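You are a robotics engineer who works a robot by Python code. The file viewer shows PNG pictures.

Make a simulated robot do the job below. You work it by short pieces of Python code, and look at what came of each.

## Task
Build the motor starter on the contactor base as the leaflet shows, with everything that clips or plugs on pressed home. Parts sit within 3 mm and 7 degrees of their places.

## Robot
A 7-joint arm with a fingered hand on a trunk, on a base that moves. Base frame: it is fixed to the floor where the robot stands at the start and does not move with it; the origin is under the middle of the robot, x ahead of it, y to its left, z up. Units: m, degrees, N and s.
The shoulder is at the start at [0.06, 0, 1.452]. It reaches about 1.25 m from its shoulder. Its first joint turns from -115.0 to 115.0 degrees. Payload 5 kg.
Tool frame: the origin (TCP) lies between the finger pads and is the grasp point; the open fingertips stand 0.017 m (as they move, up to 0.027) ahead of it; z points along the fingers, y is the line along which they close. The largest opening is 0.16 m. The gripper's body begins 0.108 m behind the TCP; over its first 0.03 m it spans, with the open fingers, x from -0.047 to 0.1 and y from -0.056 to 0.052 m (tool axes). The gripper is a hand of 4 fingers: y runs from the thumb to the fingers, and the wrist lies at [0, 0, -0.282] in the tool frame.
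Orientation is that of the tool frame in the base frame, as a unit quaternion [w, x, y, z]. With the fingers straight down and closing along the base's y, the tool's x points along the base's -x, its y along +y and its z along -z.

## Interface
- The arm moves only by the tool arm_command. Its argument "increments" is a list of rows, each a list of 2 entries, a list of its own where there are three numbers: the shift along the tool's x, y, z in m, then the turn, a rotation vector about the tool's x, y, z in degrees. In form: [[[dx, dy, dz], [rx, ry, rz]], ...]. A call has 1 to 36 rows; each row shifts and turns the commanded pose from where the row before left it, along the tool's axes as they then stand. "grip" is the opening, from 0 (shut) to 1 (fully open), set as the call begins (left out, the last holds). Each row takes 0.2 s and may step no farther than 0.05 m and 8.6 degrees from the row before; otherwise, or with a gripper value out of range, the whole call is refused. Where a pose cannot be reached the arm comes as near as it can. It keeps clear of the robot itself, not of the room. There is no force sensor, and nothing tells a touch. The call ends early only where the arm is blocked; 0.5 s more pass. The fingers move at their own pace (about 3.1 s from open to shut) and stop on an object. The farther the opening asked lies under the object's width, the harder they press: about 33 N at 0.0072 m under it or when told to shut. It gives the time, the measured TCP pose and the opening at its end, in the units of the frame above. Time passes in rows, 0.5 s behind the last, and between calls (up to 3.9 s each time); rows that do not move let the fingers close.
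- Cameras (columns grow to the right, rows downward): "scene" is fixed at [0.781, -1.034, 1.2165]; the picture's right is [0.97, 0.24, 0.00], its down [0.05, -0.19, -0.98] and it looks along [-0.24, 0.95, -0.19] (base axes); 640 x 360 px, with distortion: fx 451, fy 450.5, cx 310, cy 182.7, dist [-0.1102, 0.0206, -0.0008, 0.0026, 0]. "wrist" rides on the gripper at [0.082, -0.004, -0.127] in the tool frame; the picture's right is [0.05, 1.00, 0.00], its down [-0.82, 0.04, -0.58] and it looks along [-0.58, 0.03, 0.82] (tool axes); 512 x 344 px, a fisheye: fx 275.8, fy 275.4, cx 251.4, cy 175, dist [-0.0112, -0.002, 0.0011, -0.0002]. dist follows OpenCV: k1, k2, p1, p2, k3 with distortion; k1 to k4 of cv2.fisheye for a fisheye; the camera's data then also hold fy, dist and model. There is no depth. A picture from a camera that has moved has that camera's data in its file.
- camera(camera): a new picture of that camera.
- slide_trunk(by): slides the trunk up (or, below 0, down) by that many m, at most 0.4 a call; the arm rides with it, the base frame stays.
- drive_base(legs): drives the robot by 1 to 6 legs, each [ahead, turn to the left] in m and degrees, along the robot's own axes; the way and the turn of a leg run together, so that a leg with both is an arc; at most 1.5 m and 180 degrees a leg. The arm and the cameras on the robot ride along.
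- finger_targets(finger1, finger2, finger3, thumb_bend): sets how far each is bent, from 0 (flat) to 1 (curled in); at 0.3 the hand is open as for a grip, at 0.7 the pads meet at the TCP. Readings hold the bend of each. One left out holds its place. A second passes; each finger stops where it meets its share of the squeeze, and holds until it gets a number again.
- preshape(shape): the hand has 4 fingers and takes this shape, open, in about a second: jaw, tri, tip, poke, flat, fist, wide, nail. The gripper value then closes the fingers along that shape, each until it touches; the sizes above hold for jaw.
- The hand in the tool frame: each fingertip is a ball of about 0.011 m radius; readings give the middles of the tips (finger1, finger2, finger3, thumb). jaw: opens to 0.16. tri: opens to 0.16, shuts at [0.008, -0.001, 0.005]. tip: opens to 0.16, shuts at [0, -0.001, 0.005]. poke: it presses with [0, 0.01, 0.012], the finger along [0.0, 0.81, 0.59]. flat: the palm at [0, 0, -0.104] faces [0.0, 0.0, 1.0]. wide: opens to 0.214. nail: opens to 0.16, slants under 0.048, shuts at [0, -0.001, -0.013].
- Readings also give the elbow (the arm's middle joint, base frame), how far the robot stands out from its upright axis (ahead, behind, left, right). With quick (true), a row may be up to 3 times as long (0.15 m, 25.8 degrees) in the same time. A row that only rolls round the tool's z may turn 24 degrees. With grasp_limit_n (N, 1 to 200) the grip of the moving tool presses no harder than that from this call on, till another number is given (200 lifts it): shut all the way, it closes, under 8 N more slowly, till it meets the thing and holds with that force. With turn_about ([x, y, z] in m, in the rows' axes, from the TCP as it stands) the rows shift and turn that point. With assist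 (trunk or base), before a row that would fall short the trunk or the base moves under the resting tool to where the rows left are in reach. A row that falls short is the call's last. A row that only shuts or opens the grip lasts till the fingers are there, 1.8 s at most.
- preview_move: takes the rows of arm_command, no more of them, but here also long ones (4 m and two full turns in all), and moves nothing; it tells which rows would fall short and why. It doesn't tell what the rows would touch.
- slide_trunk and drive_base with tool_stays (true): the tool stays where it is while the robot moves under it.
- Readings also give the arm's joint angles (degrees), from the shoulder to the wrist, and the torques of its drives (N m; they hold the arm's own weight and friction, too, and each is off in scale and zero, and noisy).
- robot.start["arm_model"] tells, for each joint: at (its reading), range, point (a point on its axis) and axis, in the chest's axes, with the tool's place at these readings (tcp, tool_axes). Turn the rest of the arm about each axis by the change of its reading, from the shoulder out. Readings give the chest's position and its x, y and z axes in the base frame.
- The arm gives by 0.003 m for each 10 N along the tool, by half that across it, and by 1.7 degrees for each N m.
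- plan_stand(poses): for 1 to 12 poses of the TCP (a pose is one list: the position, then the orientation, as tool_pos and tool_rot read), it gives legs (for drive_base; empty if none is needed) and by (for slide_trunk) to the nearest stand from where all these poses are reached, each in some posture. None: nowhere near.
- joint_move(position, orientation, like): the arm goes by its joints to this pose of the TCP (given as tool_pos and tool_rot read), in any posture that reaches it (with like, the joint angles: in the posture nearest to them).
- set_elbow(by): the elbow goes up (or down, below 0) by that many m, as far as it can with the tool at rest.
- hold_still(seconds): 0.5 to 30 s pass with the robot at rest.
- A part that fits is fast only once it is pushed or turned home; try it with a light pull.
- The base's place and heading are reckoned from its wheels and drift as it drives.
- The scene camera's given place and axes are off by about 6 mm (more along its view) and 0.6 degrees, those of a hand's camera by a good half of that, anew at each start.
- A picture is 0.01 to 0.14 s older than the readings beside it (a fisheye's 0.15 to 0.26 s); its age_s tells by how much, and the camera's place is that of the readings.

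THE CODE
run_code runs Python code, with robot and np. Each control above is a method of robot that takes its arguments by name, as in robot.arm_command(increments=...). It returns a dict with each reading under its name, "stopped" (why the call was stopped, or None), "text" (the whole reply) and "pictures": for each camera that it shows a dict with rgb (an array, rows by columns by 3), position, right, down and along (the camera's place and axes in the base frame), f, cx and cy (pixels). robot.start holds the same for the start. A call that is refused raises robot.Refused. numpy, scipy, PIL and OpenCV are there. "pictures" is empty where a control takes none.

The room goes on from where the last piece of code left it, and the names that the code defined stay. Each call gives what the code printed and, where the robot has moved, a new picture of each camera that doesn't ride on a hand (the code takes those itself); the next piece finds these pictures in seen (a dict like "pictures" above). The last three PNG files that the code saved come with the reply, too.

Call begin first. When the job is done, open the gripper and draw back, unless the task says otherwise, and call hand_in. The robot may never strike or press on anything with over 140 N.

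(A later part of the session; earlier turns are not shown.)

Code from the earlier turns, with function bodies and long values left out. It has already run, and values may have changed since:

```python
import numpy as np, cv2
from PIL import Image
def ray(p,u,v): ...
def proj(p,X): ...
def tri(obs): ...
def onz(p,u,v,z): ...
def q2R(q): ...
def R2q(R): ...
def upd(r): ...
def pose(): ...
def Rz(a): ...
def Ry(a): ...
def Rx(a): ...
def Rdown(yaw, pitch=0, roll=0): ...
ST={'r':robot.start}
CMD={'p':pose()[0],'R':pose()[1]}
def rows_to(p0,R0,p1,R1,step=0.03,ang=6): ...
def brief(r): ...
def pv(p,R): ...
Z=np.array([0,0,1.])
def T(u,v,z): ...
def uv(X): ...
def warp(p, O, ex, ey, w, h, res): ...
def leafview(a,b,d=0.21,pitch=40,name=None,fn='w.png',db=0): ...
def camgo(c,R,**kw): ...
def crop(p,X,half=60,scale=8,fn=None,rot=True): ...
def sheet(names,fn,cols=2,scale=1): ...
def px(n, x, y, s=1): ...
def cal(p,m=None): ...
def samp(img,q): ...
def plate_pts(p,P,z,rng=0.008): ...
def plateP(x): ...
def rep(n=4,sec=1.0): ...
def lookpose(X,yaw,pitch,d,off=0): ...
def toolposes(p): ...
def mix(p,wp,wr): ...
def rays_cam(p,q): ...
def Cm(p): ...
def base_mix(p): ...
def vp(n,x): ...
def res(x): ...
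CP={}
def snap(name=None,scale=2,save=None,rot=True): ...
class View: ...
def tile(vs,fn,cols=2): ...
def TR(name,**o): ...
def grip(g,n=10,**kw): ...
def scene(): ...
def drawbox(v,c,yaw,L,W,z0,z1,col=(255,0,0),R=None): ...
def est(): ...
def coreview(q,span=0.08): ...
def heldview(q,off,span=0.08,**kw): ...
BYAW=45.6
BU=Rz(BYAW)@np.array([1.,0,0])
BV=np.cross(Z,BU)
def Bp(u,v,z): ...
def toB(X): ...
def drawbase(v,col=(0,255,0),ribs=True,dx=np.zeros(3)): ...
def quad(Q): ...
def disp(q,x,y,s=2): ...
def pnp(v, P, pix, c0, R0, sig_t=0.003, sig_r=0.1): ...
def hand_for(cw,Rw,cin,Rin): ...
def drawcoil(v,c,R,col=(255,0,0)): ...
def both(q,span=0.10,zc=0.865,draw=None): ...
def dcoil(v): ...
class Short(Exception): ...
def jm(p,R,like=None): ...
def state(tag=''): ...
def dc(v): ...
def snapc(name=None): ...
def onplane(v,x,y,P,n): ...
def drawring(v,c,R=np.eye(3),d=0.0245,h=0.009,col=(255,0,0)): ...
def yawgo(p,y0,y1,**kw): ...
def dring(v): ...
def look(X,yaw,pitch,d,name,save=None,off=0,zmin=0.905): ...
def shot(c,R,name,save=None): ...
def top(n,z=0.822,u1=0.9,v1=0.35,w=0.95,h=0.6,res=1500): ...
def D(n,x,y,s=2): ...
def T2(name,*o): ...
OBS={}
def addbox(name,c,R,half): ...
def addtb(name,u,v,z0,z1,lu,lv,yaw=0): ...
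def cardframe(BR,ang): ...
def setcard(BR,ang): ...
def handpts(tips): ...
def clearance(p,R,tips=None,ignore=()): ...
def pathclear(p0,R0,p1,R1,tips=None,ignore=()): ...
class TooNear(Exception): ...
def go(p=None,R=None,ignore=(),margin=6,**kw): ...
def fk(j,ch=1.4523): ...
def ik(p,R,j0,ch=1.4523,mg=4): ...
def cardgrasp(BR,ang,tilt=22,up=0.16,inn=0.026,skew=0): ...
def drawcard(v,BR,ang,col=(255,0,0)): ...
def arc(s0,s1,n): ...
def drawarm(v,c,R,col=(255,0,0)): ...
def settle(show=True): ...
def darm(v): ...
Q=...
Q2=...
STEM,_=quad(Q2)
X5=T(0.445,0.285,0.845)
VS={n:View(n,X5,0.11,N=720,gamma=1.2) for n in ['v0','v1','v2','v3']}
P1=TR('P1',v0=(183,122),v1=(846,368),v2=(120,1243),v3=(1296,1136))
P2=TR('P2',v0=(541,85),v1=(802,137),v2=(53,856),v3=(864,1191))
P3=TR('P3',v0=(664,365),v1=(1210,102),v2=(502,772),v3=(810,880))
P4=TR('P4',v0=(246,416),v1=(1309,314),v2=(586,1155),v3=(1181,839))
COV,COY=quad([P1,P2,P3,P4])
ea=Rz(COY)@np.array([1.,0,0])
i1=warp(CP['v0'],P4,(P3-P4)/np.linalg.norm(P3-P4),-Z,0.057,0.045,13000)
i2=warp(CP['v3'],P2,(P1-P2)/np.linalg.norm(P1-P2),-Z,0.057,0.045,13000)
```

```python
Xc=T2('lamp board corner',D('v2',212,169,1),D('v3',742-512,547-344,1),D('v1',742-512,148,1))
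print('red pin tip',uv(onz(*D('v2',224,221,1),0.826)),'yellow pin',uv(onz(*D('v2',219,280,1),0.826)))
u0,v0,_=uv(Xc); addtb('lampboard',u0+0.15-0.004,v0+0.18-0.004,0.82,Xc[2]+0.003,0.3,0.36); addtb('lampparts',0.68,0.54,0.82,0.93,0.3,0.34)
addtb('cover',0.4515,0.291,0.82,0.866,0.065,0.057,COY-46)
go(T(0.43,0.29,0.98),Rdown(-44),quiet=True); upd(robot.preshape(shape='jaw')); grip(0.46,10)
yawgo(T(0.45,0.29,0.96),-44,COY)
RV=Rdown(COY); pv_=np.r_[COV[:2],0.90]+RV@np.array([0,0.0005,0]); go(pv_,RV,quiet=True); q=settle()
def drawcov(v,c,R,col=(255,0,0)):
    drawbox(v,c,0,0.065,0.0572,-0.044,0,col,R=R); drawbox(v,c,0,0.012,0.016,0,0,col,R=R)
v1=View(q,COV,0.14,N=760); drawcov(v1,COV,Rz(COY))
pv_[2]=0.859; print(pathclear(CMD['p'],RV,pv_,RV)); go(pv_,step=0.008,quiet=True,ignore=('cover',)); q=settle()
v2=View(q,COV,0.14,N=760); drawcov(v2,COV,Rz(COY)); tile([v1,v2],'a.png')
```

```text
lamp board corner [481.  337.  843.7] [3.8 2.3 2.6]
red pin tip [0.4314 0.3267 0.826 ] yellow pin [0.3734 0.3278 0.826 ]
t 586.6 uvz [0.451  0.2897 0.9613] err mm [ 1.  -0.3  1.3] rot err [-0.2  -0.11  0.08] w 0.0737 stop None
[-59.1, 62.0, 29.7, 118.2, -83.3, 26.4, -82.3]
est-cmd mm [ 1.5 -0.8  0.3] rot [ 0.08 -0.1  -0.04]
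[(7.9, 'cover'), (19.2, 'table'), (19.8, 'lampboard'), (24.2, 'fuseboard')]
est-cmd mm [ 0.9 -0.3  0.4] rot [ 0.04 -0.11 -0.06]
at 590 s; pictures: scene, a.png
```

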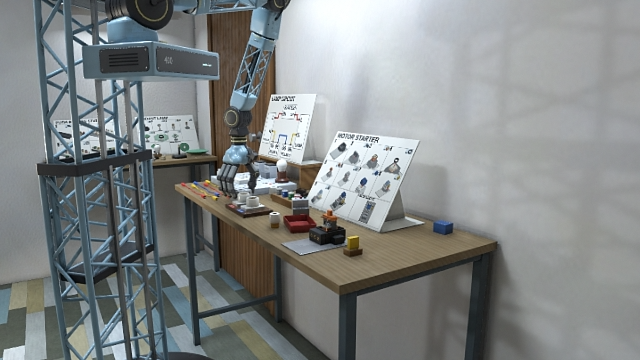

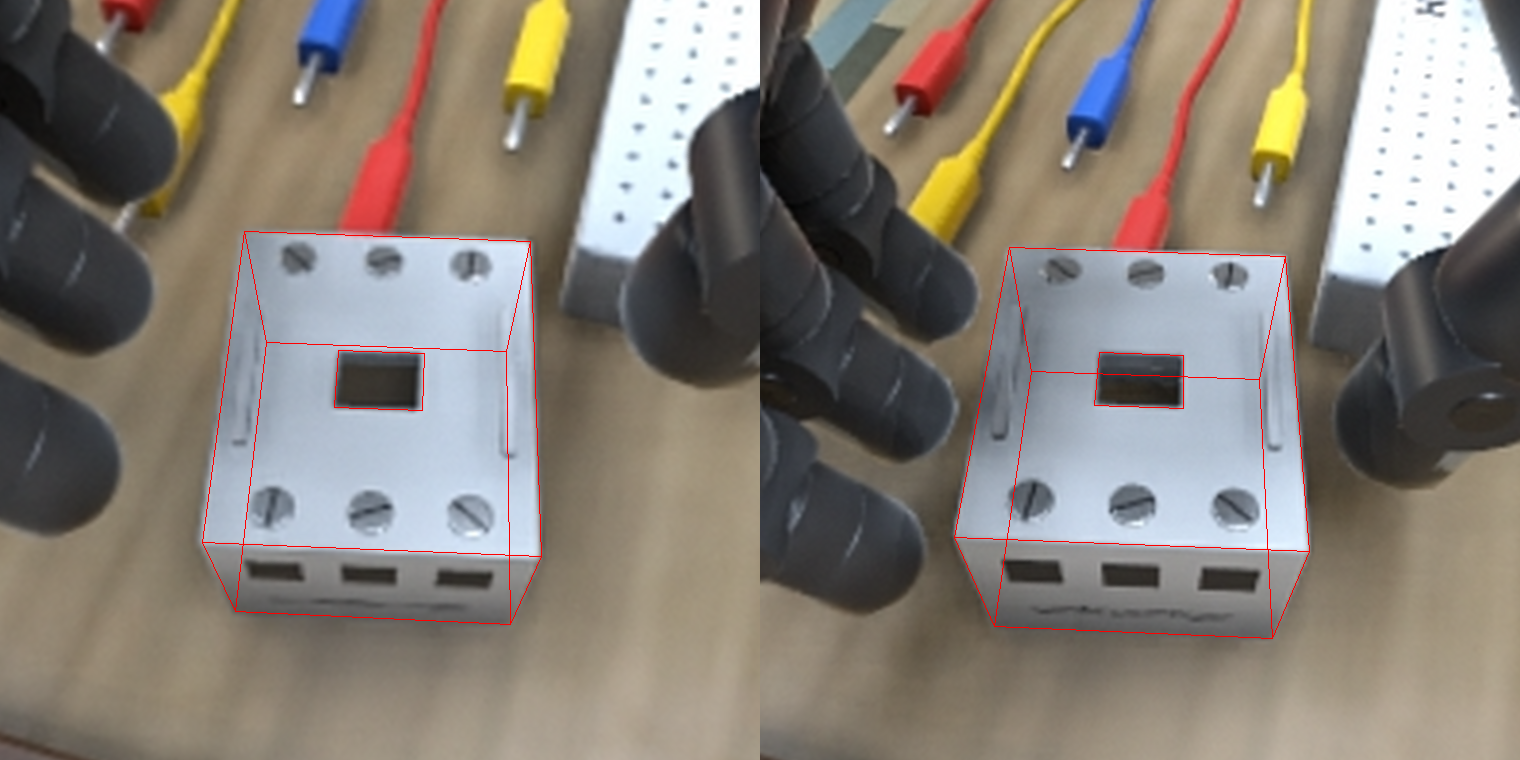

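```python
r=grip(0,14,grasp_limit_n=25); upd(robot.hold_still(seconds=2)); print(ST['r']['gripper_width'],ST['r']['fingertips']); q=snap('cv1')
vin=q['R'].T@(COV-q['t']); Rvin=q['R'].T@Rz(COY); print(vin); OBS.pop('cover')
v1=View(q,q['t']+q['R']@vin+-0.01*Z,0.10,N=760); drawcov(v1,COV,Rz(COY))
go(CMD['p']+0.02*Z,step=0.004,quiet=True); go(CMD['p']+0.09*Z,step=0.015,quiet=True); upd(robot.hold_still(seconds=1.5)); q=snap('cv2'); print(ST['r']['gripper_width'],ST['r']['fingertips'])
v2=View(q,q['t']+q['R']@vin-0.01*Z,0.10,N=760); drawcov(v2,q['t']+q['R']@vin,q['R']@Rvin); tile([v1,v2],'a.png')
```

```text
0.0522 [[0.0302, 0.0358, 0.0058], [0.0, 0.0359, 0.0061], [-0.0296, 0.036, 0.0062], [-0.0002, -0.0397, 0.0038]]
[-0.0004  0.0003 -0.0067]
0.0522 [[0.0302, 0.0358, 0.0058], [0.0, 0.0359, 0.0061], [-0.0296, 0.036, 0.0062], [-0.0002, -0.0397, 0.0038]]
at 601 s; pictures: scene, a.png
```

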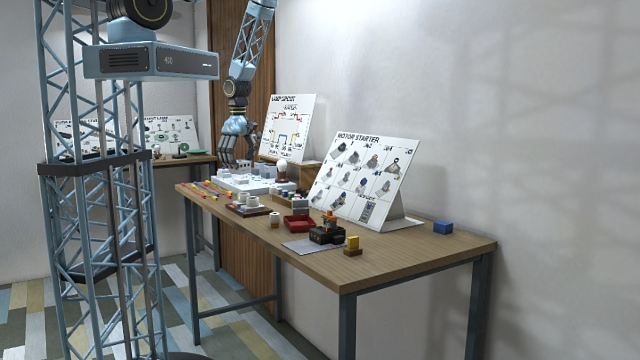

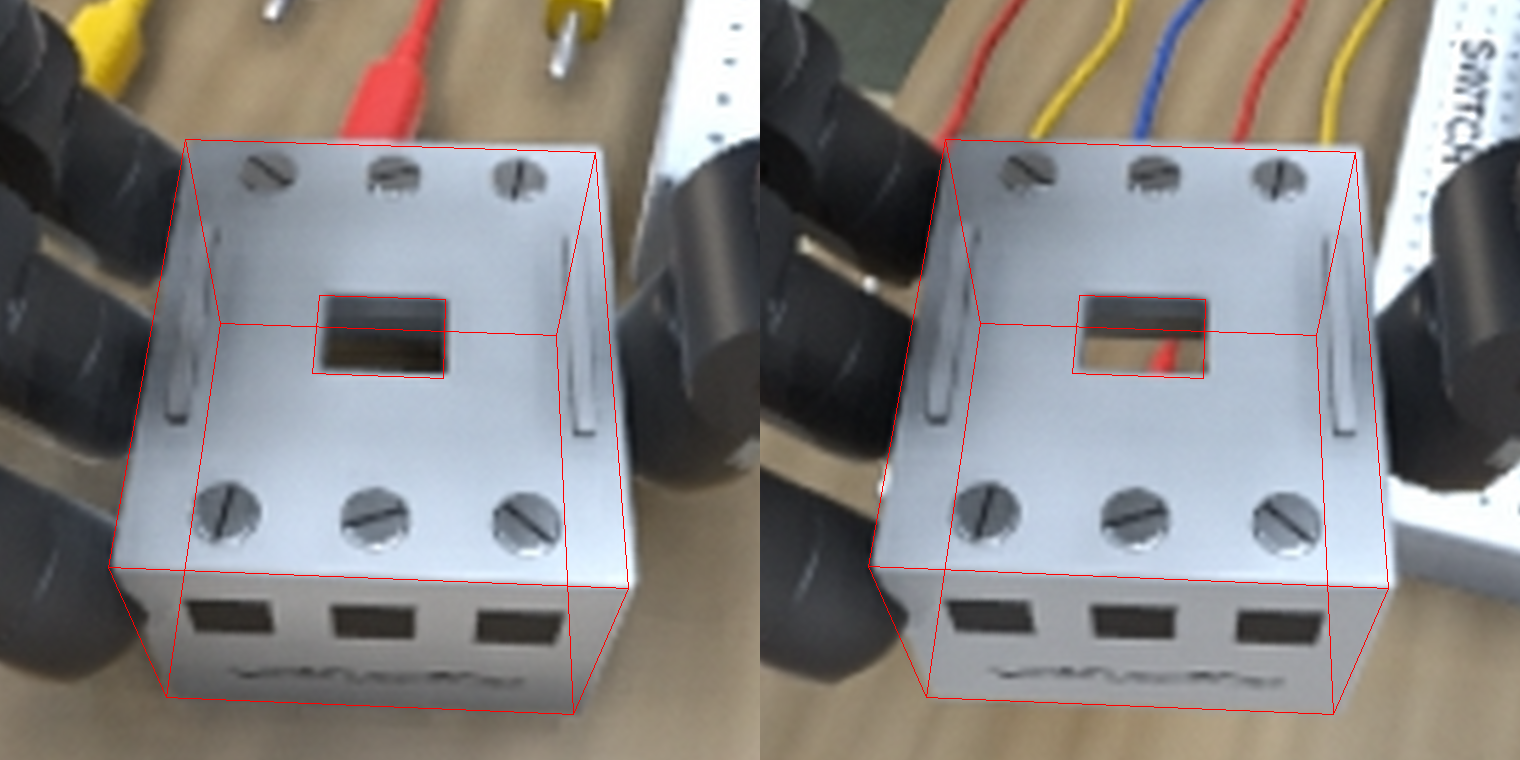

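```python
vin=np.array([-0.0006,-0.0004,-0.0067]); Rvin=RV.T@Rz(COY)
go(T(0.45,0.27,1.06),Rdown(120),quiet=True); go(T(0.45,0.0,1.1),Rdown(46),quiet=True); r=go(T(0.42,-0.35,1.15),Rdown(-30),quiet=True); print(r['joint angles'])
SH2=np.array([0.69,-0.70,1.19])
go(T(0.3,-0.6,1.19),Rdown(-76),quiet=True); pv(SH2,Rdown(-76))
r=go(SH2,Rdown(-76),step=0.035); print(r['joint angles']); upd(robot.hold_still(seconds=0.5))
s1=scene(); v1=View(s1,CMD['p']-0.015*Z,0.10,N=760)
yawgo(SH2,-76,-256); upd(robot.hold_still(seconds=0.5)); s2=scene(); v2=View(s2,CMD['p']-0.015*Z,0.10,N=760); tile([v1,v2],'a.png')
```

```text
[8.7, 33.3, 18.0, 129.6, -29.1, 20.7, -25.8]
every row is in reach
fingertips at the last pose, as now bent (base frame): [[0.717, -0.663, 1.183], [0.724, -0.692, 1.183], [0.731, -0.721, 1.183], [0.651, -0.71, 1.185]]
t 614.3 uvz [-0.025  -0.9837  1.19  ] err mm [-0.7 -1.1  0. ] rot err [0.   0.   0.06] w 0.0525 stop None
[51.9, 72.9, 13.5, 34.4, -13.5, 73.6, -58.0]
t 620.5 uvz [-0.027  -0.9838  1.1885] err mm [-2.8 -1.2 -1.5] rot err [ 0.01 -0.11 -0.19] w 0.0525 stop None
[45.1, 72.6, -10.6, 34.8, 10.7, 73.2, 114.7]
at 621 s; pictures: scene, a.png
```

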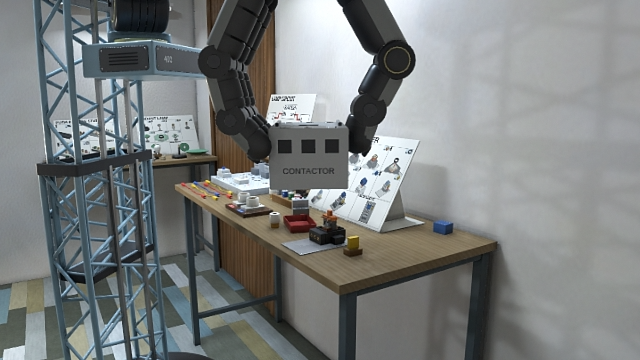

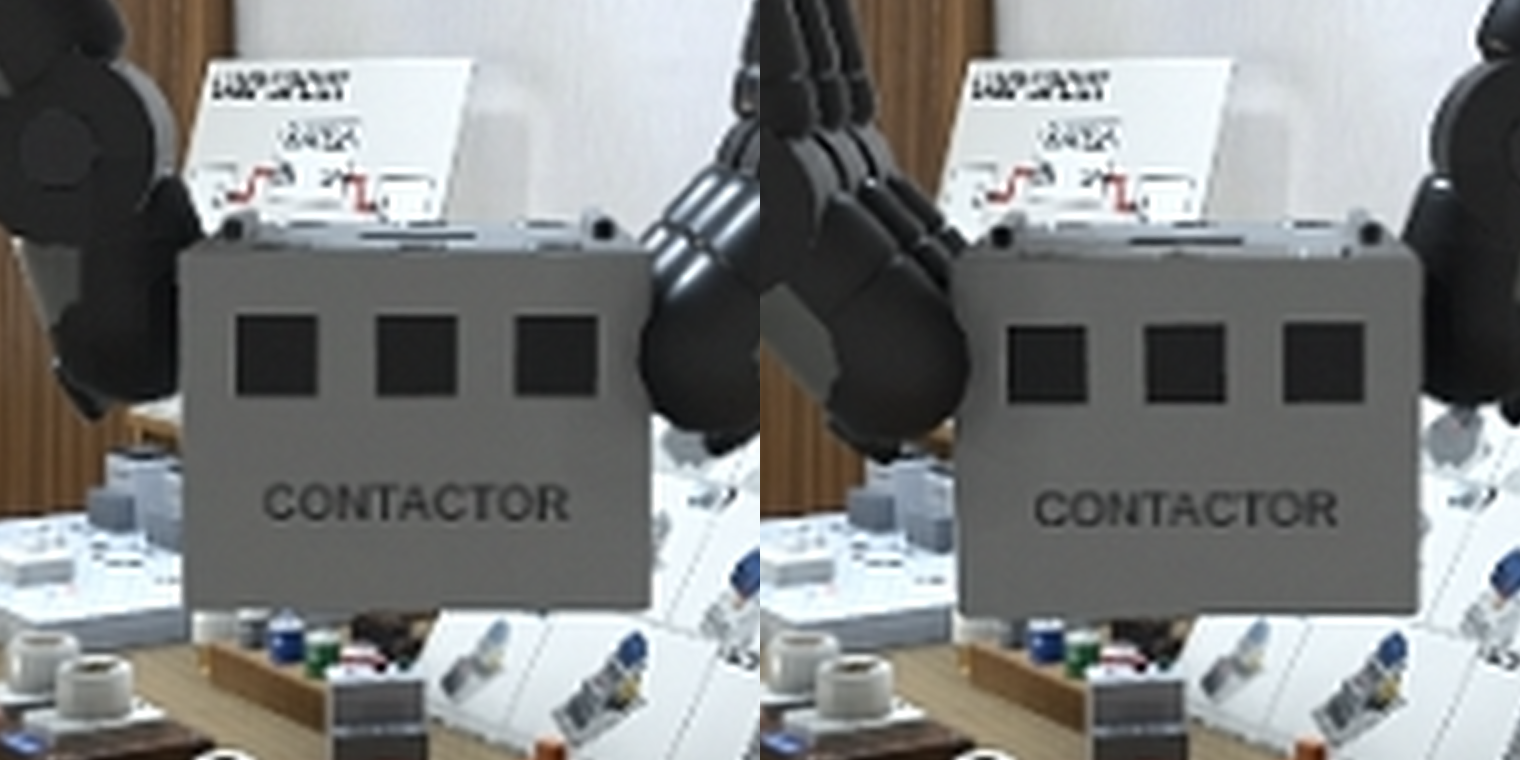

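```python
yawgo(np.array([0.62,-0.45,1.15]),-256,-134.4)
RWV=Rz(BYAW-180)
p_,R_=hand_for(Bp(0,0,1.0),RWV,vin,Rvin); go(T(0.42,-0.40,1.08),R_,quiet=True); r=go(p_,R_); print(r['joint angles'])
p_,R_=hand_for(Bp(0,0,0.96),RWV,vin,Rvin); go(p_,R_,step=0.01,quiet=True); q=settle(); print(toB(q['t']+q['R']@vin),ST['r']['fingertips'])
def dcov(v):
    drawcov(v,v.p['t']+v.p['R']@vin,v.p['R']@Rvin); drawbox(v,STEM,BYAW,0.009,0.013,0,0,(0,0,255))
both(q,span=0.13,zc=0.91,draw=dcov)
```

```text
t 625.4 uvz [ 0.1064 -0.7597  1.1483] err mm [-0.6 -1.1 -1.7] rot err [ 0.23 -0.35 -0.17] w 0.0526 stop None
[49.3, 48.2, 14.9, 93.7, -16.8, 40.5, 18.2]
t 630.7 uvz [ 0.4661 -0.2978  0.9926] err mm [ 0.2  0.2 -0.7] rot err [ 0.06 -0.15 -0.17] w 0.0526 stop None
[-13.9, 51.6, 0.9, 124.2, -6.9, 4.3, 65.9]
est-cmd mm [ 0.1 -0.7  1.3] rot [ 0.14 -0.18 -0.14]
[ 0.     -0.0007  0.9613] [[0.0299, 0.0348, 0.0061], [0.0, 0.0359, 0.0061], [-0.0296, 0.036, 0.0062], [-0.0002, -0.0397, 0.0038]]
at 632 s; pictures: scene, a.png
```

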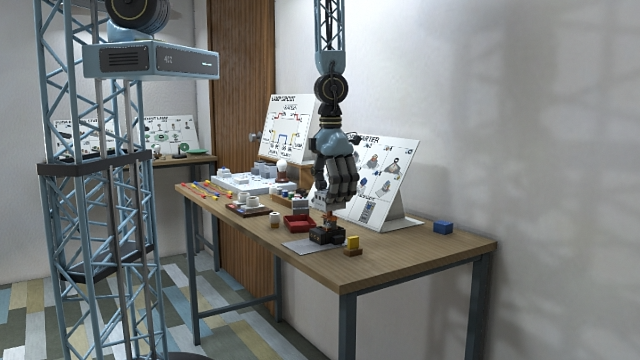

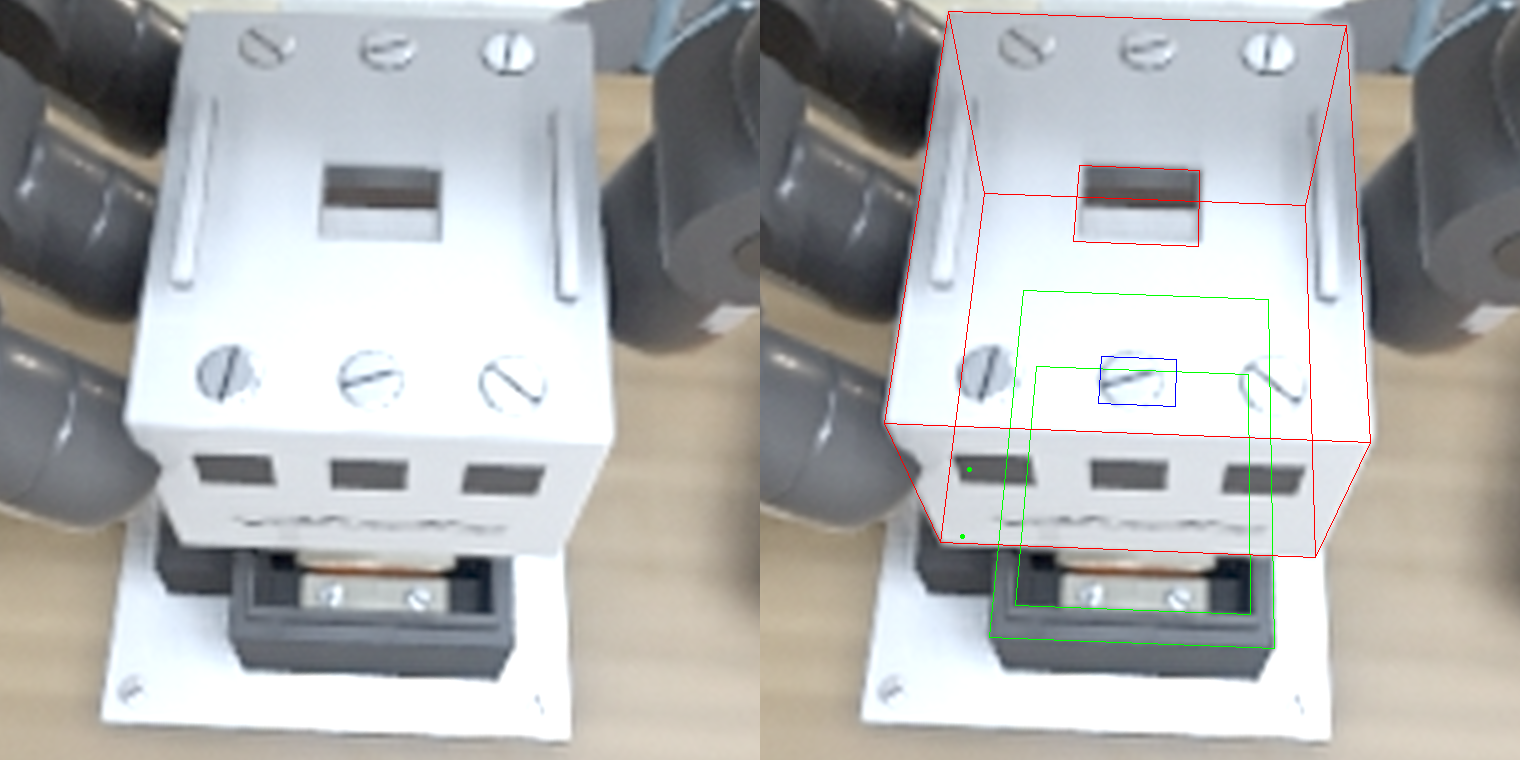

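```python
vin=np.array([-0.0006,-0.0006,-0.0067]); OBS.pop('stack'); vs=[]
for zz,stp in ((0.917,0.004),(0.9085,0.0015)):
    p_,R_=hand_for(Bp(0,0.0003,zz),RWV,vin,Rvin); go(p_,R_,step=stp,quiet=True); q=settle(); state(); print(toB(q['t']+q['R']@vin))
    vs.append(both(q,span=0.105,zc=0.885,draw=dcov))
tile(vs,'a.png')
```

```text
est-cmd mm [ 1.5 -1.   0.2] rot [ 0.14 -0.22 -0.1 ]
 cmd z 910.3 w 0.0526 [0.0, 0.0359, 0.0061] [-0.0002, -0.0397, 0.0038] [2.49, -41.05, 0.27, -1.92, -0.35, 0.02, -0.22]
[ 0.0015 -0.0007  0.9172]
est-cmd mm [ 0.7 -1.2  0.1] rot [ 0.15 -0.2  -0.14]
 cmd z 901.8 w 0.0526 [0.0, 0.0359, 0.0061] [-0.0002, -0.0397, 0.0038] [2.43, -40.91, -0.06, -0.71, -0.38, 0.01, -0.18]
[ 0.0007 -0.0009  0.9086]
at 638 s; pictures: scene, a.png
```

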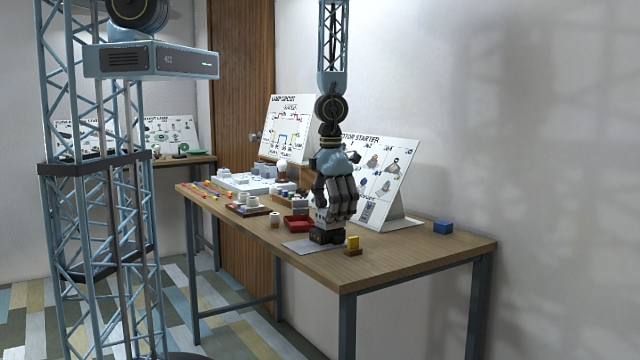

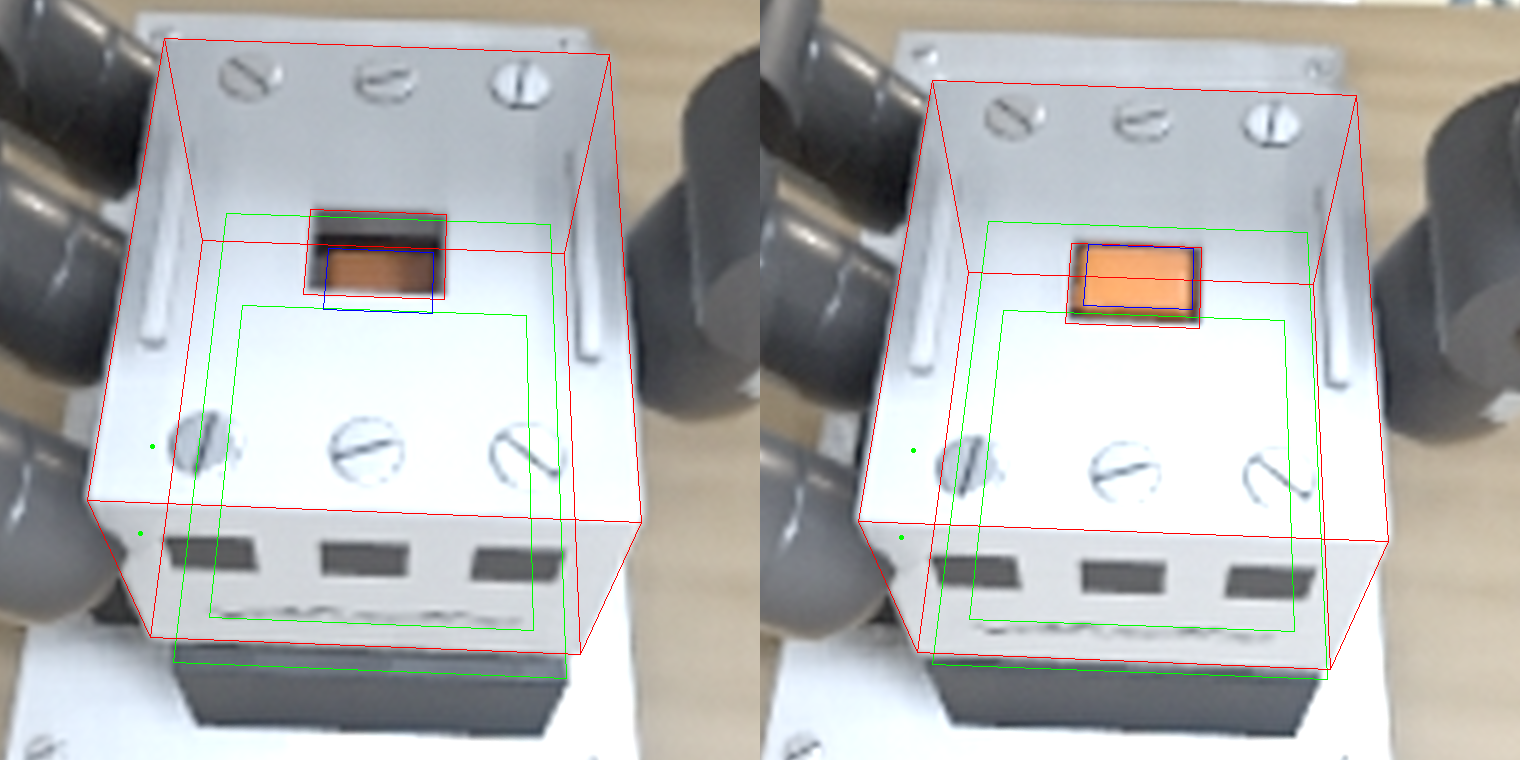

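```python
vs=[]
for zz in (0.9035,0.9005):
    p_,R_=hand_for(Bp(-0.0005,0.0007,zz),RWV,vin,Rvin); go(p_,R_,step=0.0012,quiet=True); settle(); q=snapc(); state(); print(toB(q['t']+q['R']@vin))
    vs.append(both(q,span=0.105,zc=0.885,draw=dcov))
tile(vs,'a.png')
```

```text
est-cmd mm [ 0.9 -0.5  0.7] rot [ 0.16 -0.21 -0.13]
 cmd z 896.8 w 0.0526 [0.0, 0.0359, 0.0061] [-0.0002, -0.0397, 0.0038] [1.84, -41.88, -1.14, -0.86, -0.38, -0.04, -0.31]
[ 0.0009 -0.      0.9045]
est-cmd mm [ 0.8 -0.8  1. ] rot [ 0.14 -0.2  -0.11]
 cmd z 893.8 w 0.0526 [0.0, 0.0359, 0.0061] [-0.0002, -0.0397, 0.0038] [2.34, -42.42, -0.79, 1.12, -0.26, -0.18, 0.09]
[ 0.0007 -0.0005  0.902 ]
at 641 s; pictures: scene, a.png
```

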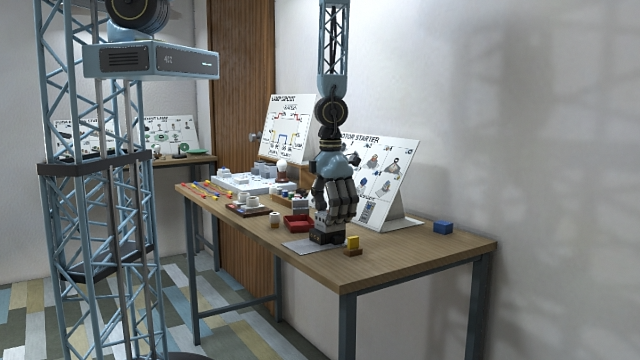

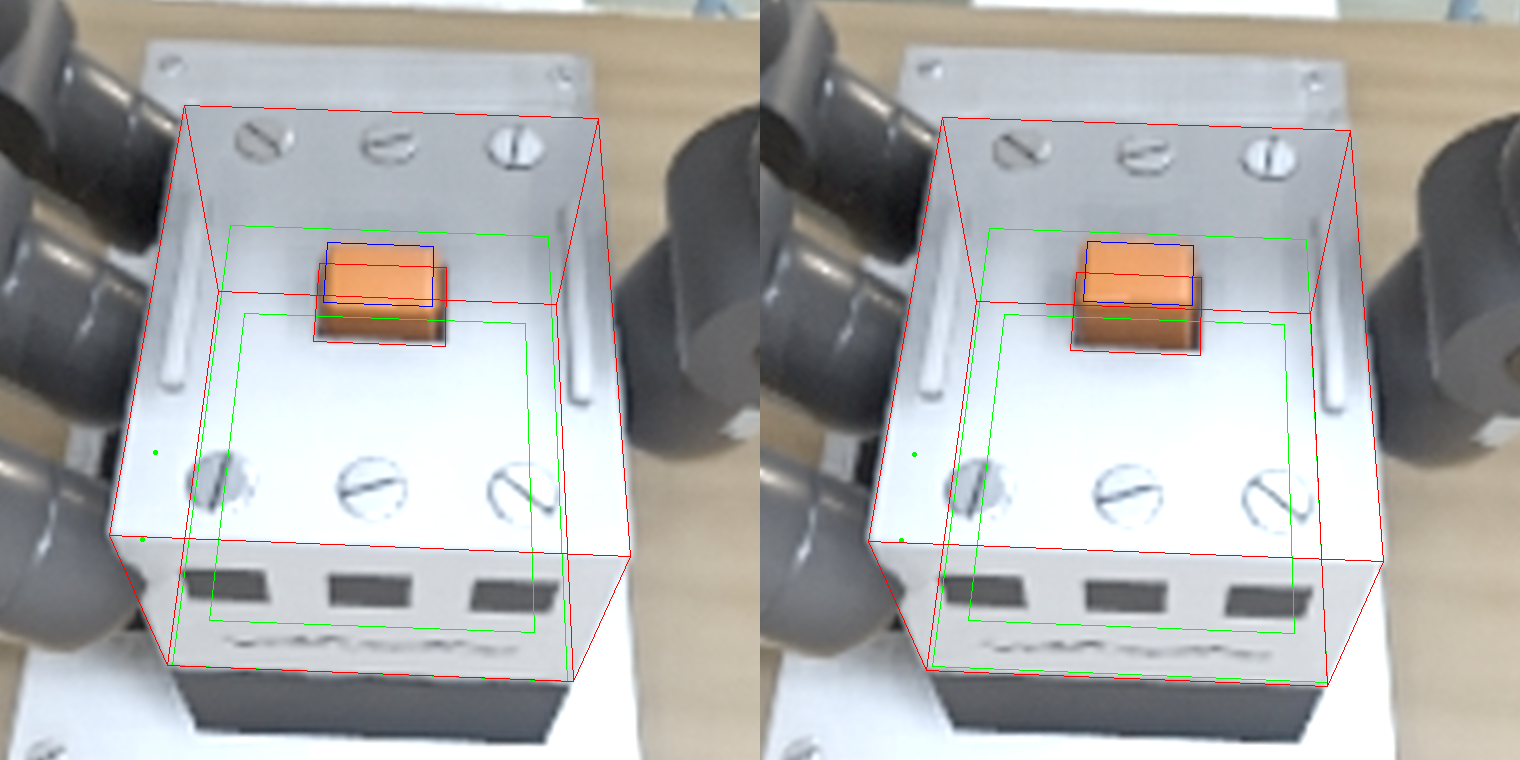

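```python
vs=[]
for zz in (0.898,0.895,0.892):
    p_,R_=hand_for(Bp(-0.0005,0.0007,zz),RWV,vin,Rvin); go(p_,R_,step=0.0012,quiet=True,tol=0.02); settle(False); q=snapc(); state(); print(toB(q['t']+q['R']@vin))
    vs.append(both(q,span=0.105,zc=0.885,draw=dcov))
tile(vs[1:],'a.png')
```

```text
cmd z 891.3 w 0.0526 [0.0, 0.0359, 0.0061] [-0.0002, -0.0397, 0.0038] [1.96, -40.57, -0.04, -1.3, -0.32, -0.17, -0.19]
[ 0.0004 -0.0006  0.9018]
 cmd z 888.3 w 0.0526 [-0.0004, 0.0351, 0.0057] [-0.0002, -0.0397, 0.0038] [2.47, -35.28, 0.13, -2.44, -0.27, -0.34, -0.27]
[ 0.0008 -0.0007  0.9011]
 cmd z 885.3 w 0.0527 [-0.0003, 0.0364, 0.0059] [-0.0002, -0.0397, 0.0038] [1.58, -32.88, -1.25, -0.09, -0.07, -0.72, -0.19]
[ 0.0008 -0.0005  0.9008]
at 645 s; pictures: scene, a.png
```

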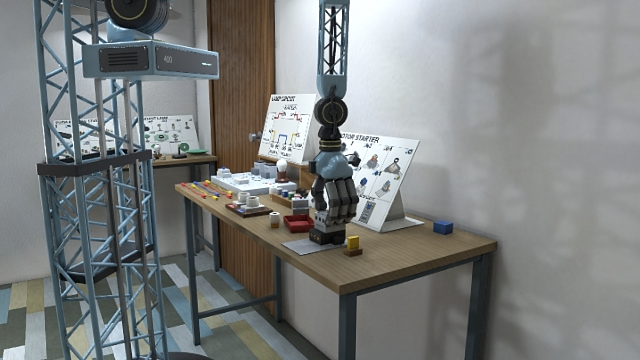

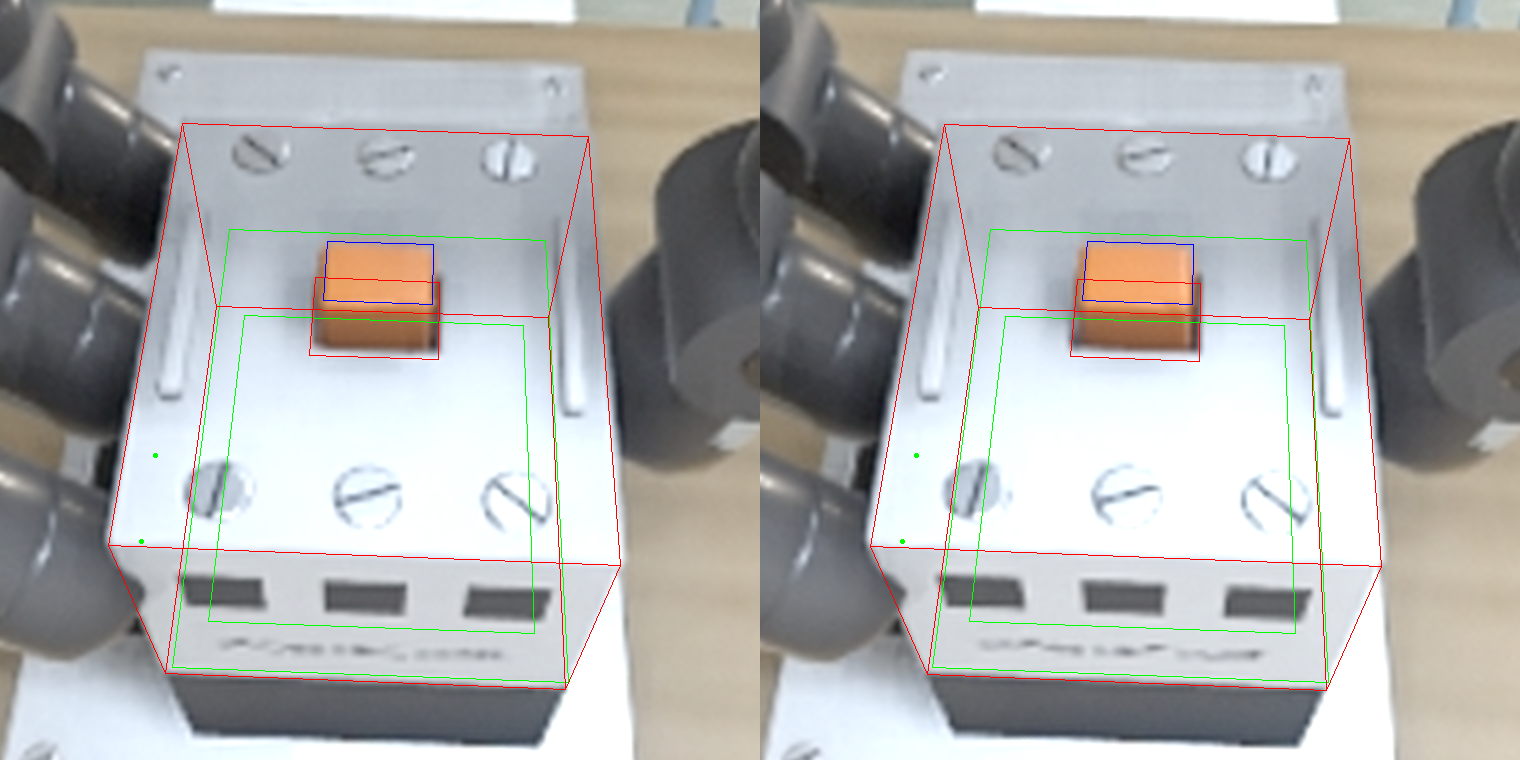

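```python
vs=[]
for zz in (0.888,0.901,0.9045):
    p_,R_=hand_for(Bp(-0.0005,0.0007,zz),RWV,vin,Rvin); go(p_,R_,step=0.0015,quiet=True,tol=0.02); settle(False); q=snapc(); state(); print(toB(q['t']+q['R']@vin))
    vs.append(both(q,span=0.105,zc=0.885,draw=dcov))
tile(vs[1:],'a.png')
```

```text
Traceback (most recent call last):
  File "code89", line 4, in <module>
    p_,R_=hand_for(Bp(-0.0005,0.0007,zz),RWV,vin,Rvin); go(p_,R_,step=0.0015,quiet=True,tol=0.02); settle(False); q=snapc(); state(); print(toB(q['t']+q['R']@vin))
                                                        ~~^^^^^^^^^^^^^^^^^^^^^^^^^^^^^^^^^^^^^^^
  File "code65", line 51, in go
    if c[0][0]<margin: raise TooNear(str(c))
                       ^^^^^^^^^^^^^^^^^^^^^
TooNear: [(5.5, 'base'), (19.9, 'socket'), (39.0, 'plate'), (42.5, 'table')]
at 645 s; pictures: none, as the robot has not moved
```

```python
vs=[]
for zz in (0.888,0.901,0.9045):
    p_,R_=hand_for(Bp(-0.0005,0.0007,zz),RWV,vin,Rvin); go(p_,R_,step=0.0015,quiet=True,tol=0.02,ignore=('base',)); settle(False); q=snapc(); state(); print(toB(q['t']+q['R']@vin))
    vs.append(both(q,span=0.105,zc=0.885,draw=dcov))
tile(vs[1:],'a.png')
```

```text
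cmd z 881.3 w 0.0536 [-0.0003, 0.0364, 0.0059] [0.0001, -0.0387, 0.0033] [1.48, -28.79, -0.56, -0.15, -0.35, -0.64, -0.09]
[0.0009 0.0002 0.8999]
 cmd z 894.3 w 0.0531 [-0.0003, 0.0364, 0.0059] [-0.0002, -0.0387, 0.0038] [1.08, -43.17, -0.44, -0.4, -0.02, -0.2, -0.3]
[0.0005 0.0001 0.9013]
 cmd z 897.8 w 0.0528 [-0.0003, 0.0364, 0.0059] [-0.0002, -0.0387, 0.0038] [2.9, -41.19, -0.62, -0.48, -0.12, 0.11, -0.13]
[ 0.0014 -0.      0.9056]
at 650 s; pictures: scene, a.png
```

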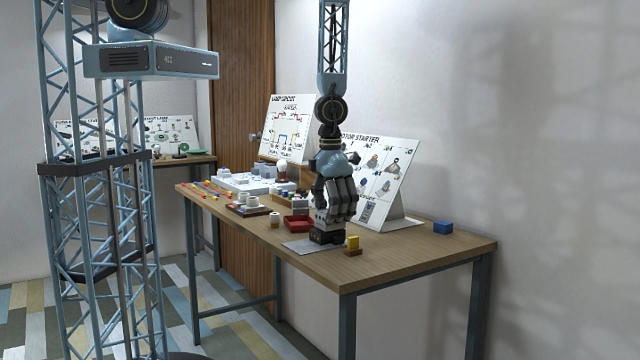

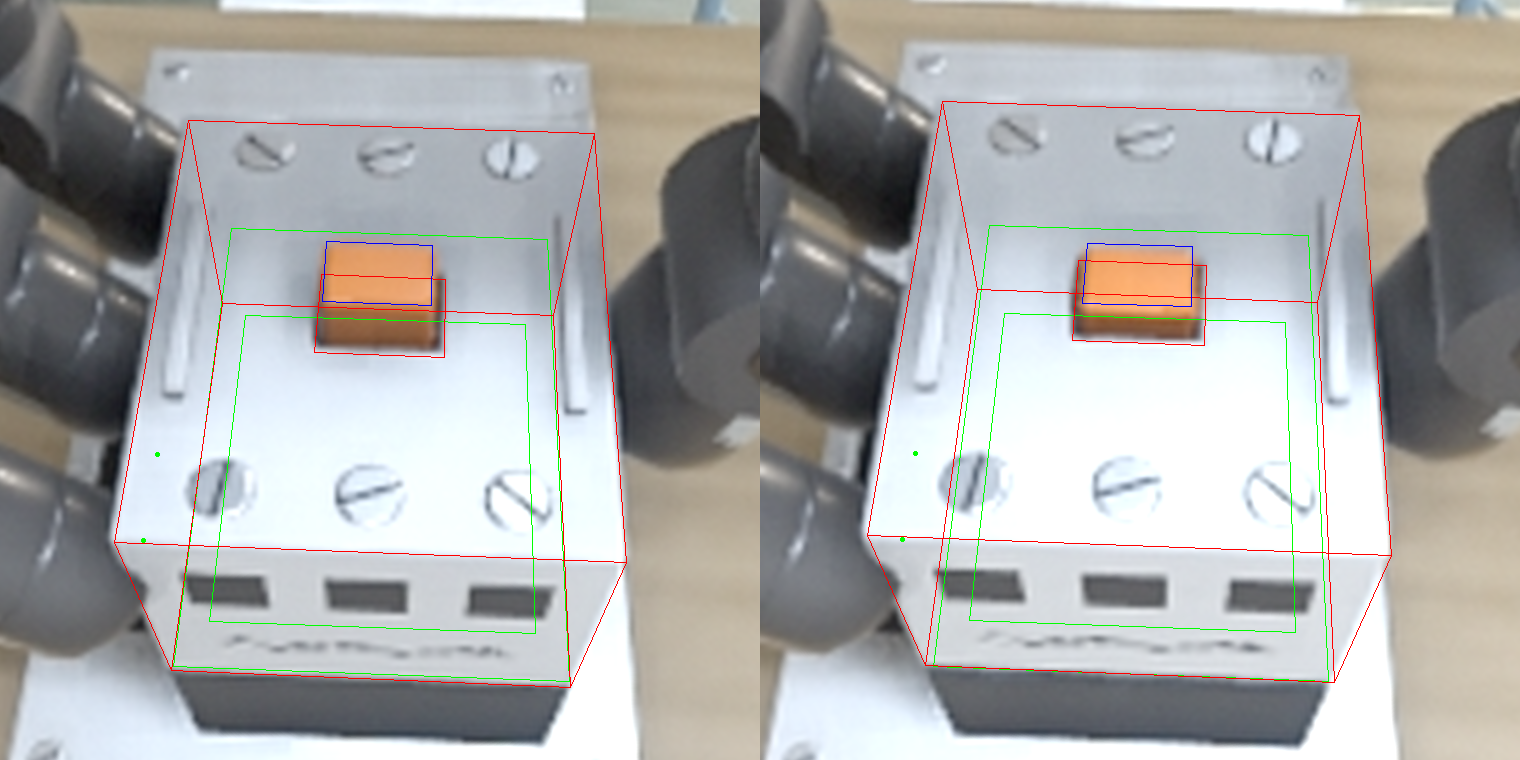

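```python
p_,R_=hand_for(Bp(-0.0006,0.0006,0.900),RWV,vin,Rvin); go(p_,R_,step=0.0012,quiet=True,tol=0.02); grip(0.48,8)
go(CMD['p']+0.06*Z,step=0.008,quiet=True); addtb('stack',0.465,-0.2975,0.82,0.902,0.066,0.058); addtb('stem',0.465,-0.2975,0.82,0.91,0.01,0.014)
grip(1,8)
go(T(0.45,-0.3,0.99),Rdown(-44),quiet=True)
go(T(0.42,-0.17,0.97),Rdown(-44,20),quiet=True)
look(Bp(0,0,0.87),-44,35,0.27,'s6a',off=0,zmin=0.90)
go(T(0.42,-0.22,0.99),Rdown(0,15),quiet=True)
go(T(0.33,-0.29,0.95),Rdown(46,30),quiet=True)
look(Bp(0,0,0.87),46,40,0.27,'s6b',off=0,zmin=0.87)
VS={n:View(n,Bp(0,0,0.87),0.11,N=760,gamma=0.8) for n in ['s6a','s6b']}
tile(list(VS.values()),'a.png',2)
```

```text
s6a [ 0.4693 -0.1458  0.9175] [-86.5, 76.1, -31.5, 123.8, 14.5, 0.2, 12.9]
s6b [ 0.3486 -0.2936  0.8939] [-41.3, 98.3, -38.1, 137.1, -27.4, -102.3, -68.6]
at 672 s; pictures: scene, a.png
```

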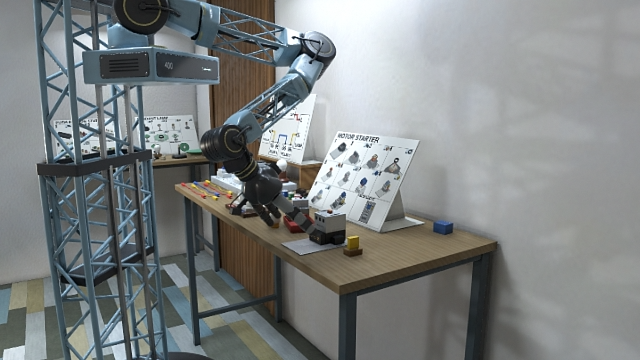

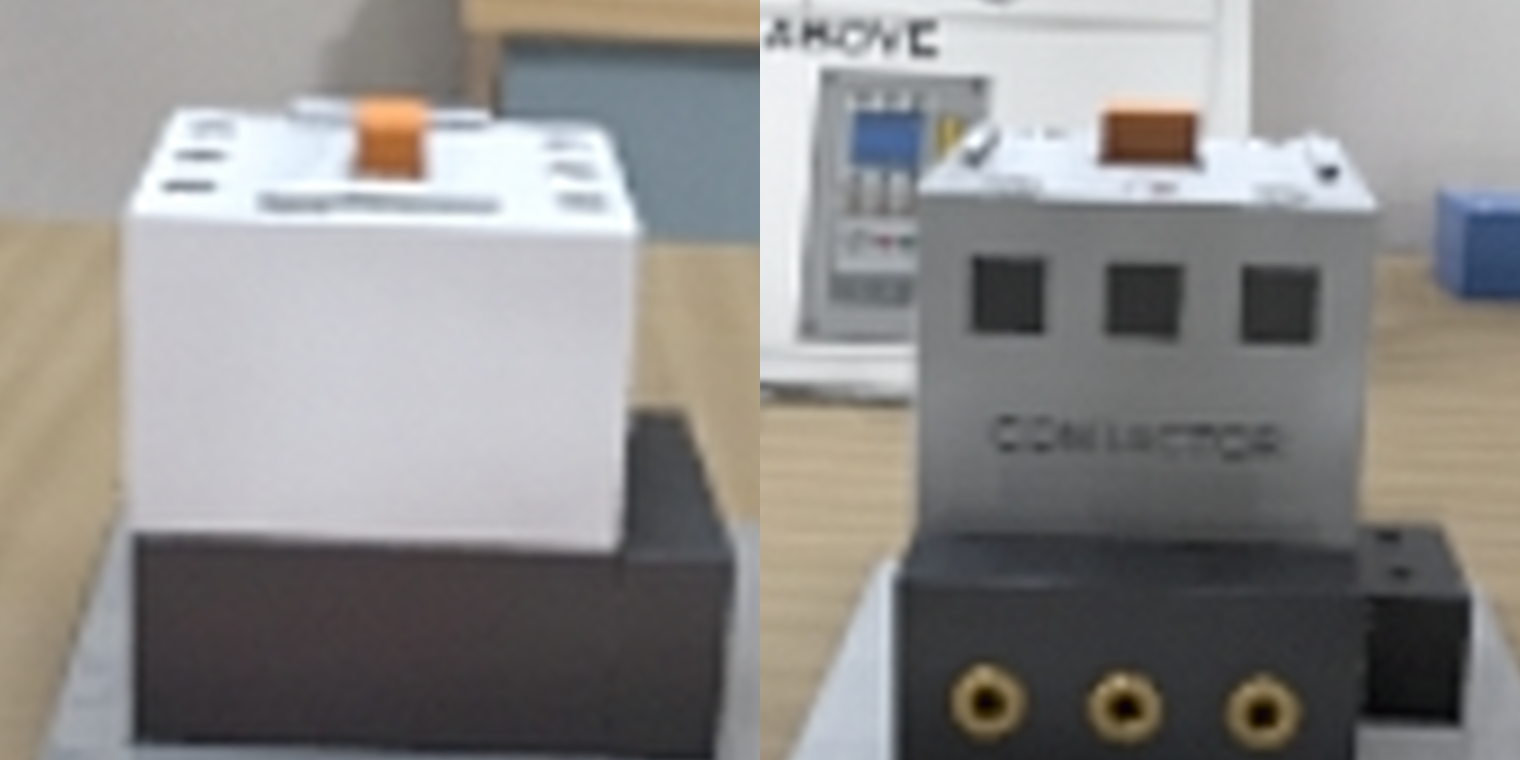

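```python
for nm,(x,y) in dict(covtopF=(640,231),covtopB=(126,214),covbotF=(613,548),covbotB=(133,533),basetop=(735,562),basetop2=(640,559),basebot=(135,741)).items():
    print(nm,toB(onplane(VS['s6a'],x,y,Bp(0,0.0286,0),BV))*1000)
for nm,(x,y) in dict(covtopL=(920,194),covtopR=(1378,210)).items():
    print(nm,toB(onplane(VS['s6b'],x-760,y,Bp(-0.0325,0,0),BU))*1000)
for nm,(x,y) in dict(basetopL=(896,577),basetopR=(1367,595),sock=(1126,707)).items():
    print(nm,toB(onplane(VS['s6b'],x-760,y,Bp(-0.0485,0,0),BU))*1000)
go(T(0.33,-0.29,0.97),Rdown(46,30),quiet=True); go(T(0.42,-0.3,1.02),Rdown(20,0),quiet=True)
jm(T(0.45,-0.3,1.02),Rdown(-44.4),like=[-13,50,0,124,0,5,-30])
```

```text
covtopF [-32.4127  28.6    901.5891]
covtopB [ 33.1186  28.6    901.283 ]
covbotF [-32.1128  28.6    857.4859]
covbotB [ 32.3564  28.6    857.0326]
basetop [-48.6187  28.6    856.1106]
basetop2 [-35.8486  28.6    856.0252]
basebot [ 32.1709  28.6    825.5159]
covtopL [-32.5     27.8529 901.112 ]
covtopR [-32.5    -28.9529 901.2122]
basetopL [-48.5     28.4698 856.5774]
basetopR [-48.5    -28.859  856.5747]
sock [-48.5     -0.0692 840.6561]
t 679.4 uvz [ 0.4499 -0.3019  1.0194] err mm [-0.1 -1.9 -0.6] rot err [-0.04  0.11 -0.01] w 0.1593 stop None
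[-14.1, 45.9, -0.3, 127.7, 0.8, 6.4, -32.5]
at 679 s; pictures: scene
```

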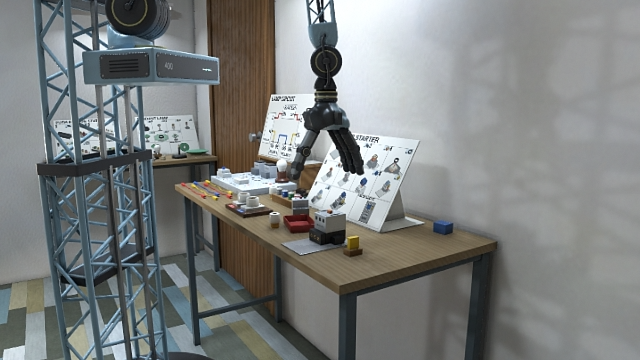

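```python
upd(robot.preshape(shape='tip')); grip(0.125,14,grasp_limit_n=200); print(ST['r']['fingertips'])
RB=Rdown(BYAW-90); go(Bp(0.001,0,0.935),RB,quiet=True); go(Bp(0.001,0,0.922),RB,step=0.004,quiet=True,ignore=('stack','stem')); settle(); state()
def dcov2(v): drawcov(v,Bp(0,0,0.901),Rz(BYAW))
vs=[]
for zz in (0.915,0.910,0.905,0.901):
    go(Bp(0.001,0,zz),step=0.0015,quiet=True,tol=0.03,ignore=('stack','stem','base')); settle(False); q=snapc(); state(); print(toB(q['t']))
    vs.append(both(q,span=0.105,zc=0.885,draw=dcov2))
tile(vs,'a.png')
```

```text
[[0.0298, 0.1202, -0.0108], [-0.0003, 0.02, 0.006], [-0.0305, 0.1245, -0.0146], [0.0, -0.0231, 0.0035]]
est-cmd mm [ 0.4 -0.2 -0.4] rot [0.01 0.05 0.01]
 cmd z 922.0 w 0.0192 [-0.0003, 0.02, 0.006] [0.0, -0.0231, 0.0035] [0.61, -41.07, 0.54, -1.22, -0.22, 0.0, -0.24]
 cmd z 915.0 w 0.0218 [-0.0003, 0.02, 0.006] [-0.0002, -0.0233, 0.004] [3.26, -35.5, 0.14, -1.66, -0.36, -0.65, -0.35]
[0.0005 0.0002 0.9199]
 cmd z 910.0 w 0.0192 [-0.0003, 0.02, 0.006] [-0.0002, -0.022, 0.0037] [0.98, -27.9, 0.89, -3.1, -0.05, -1.02, -0.22]
[ 0.0005 -0.      0.9201]
 cmd z 905.0 w 0.0208 [-0.0003, 0.02, 0.006] [0.0002, -0.023, 0.0042] [1.14, -21.55, -0.45, -0.52, -0.24, -1.48, -0.23]
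[ 0.0009 -0.      0.9197]
 cmd z 901.0 w 0.0188 [-0.0003, 0.02, 0.006] [0.0, -0.0211, 0.0044] [2.2, -15.19, 0.23, -3.1, -0.28, -2.06, -0.12]
[0.0013 0.0005 0.9197]
at 695 s; pictures: scene, a.png
```

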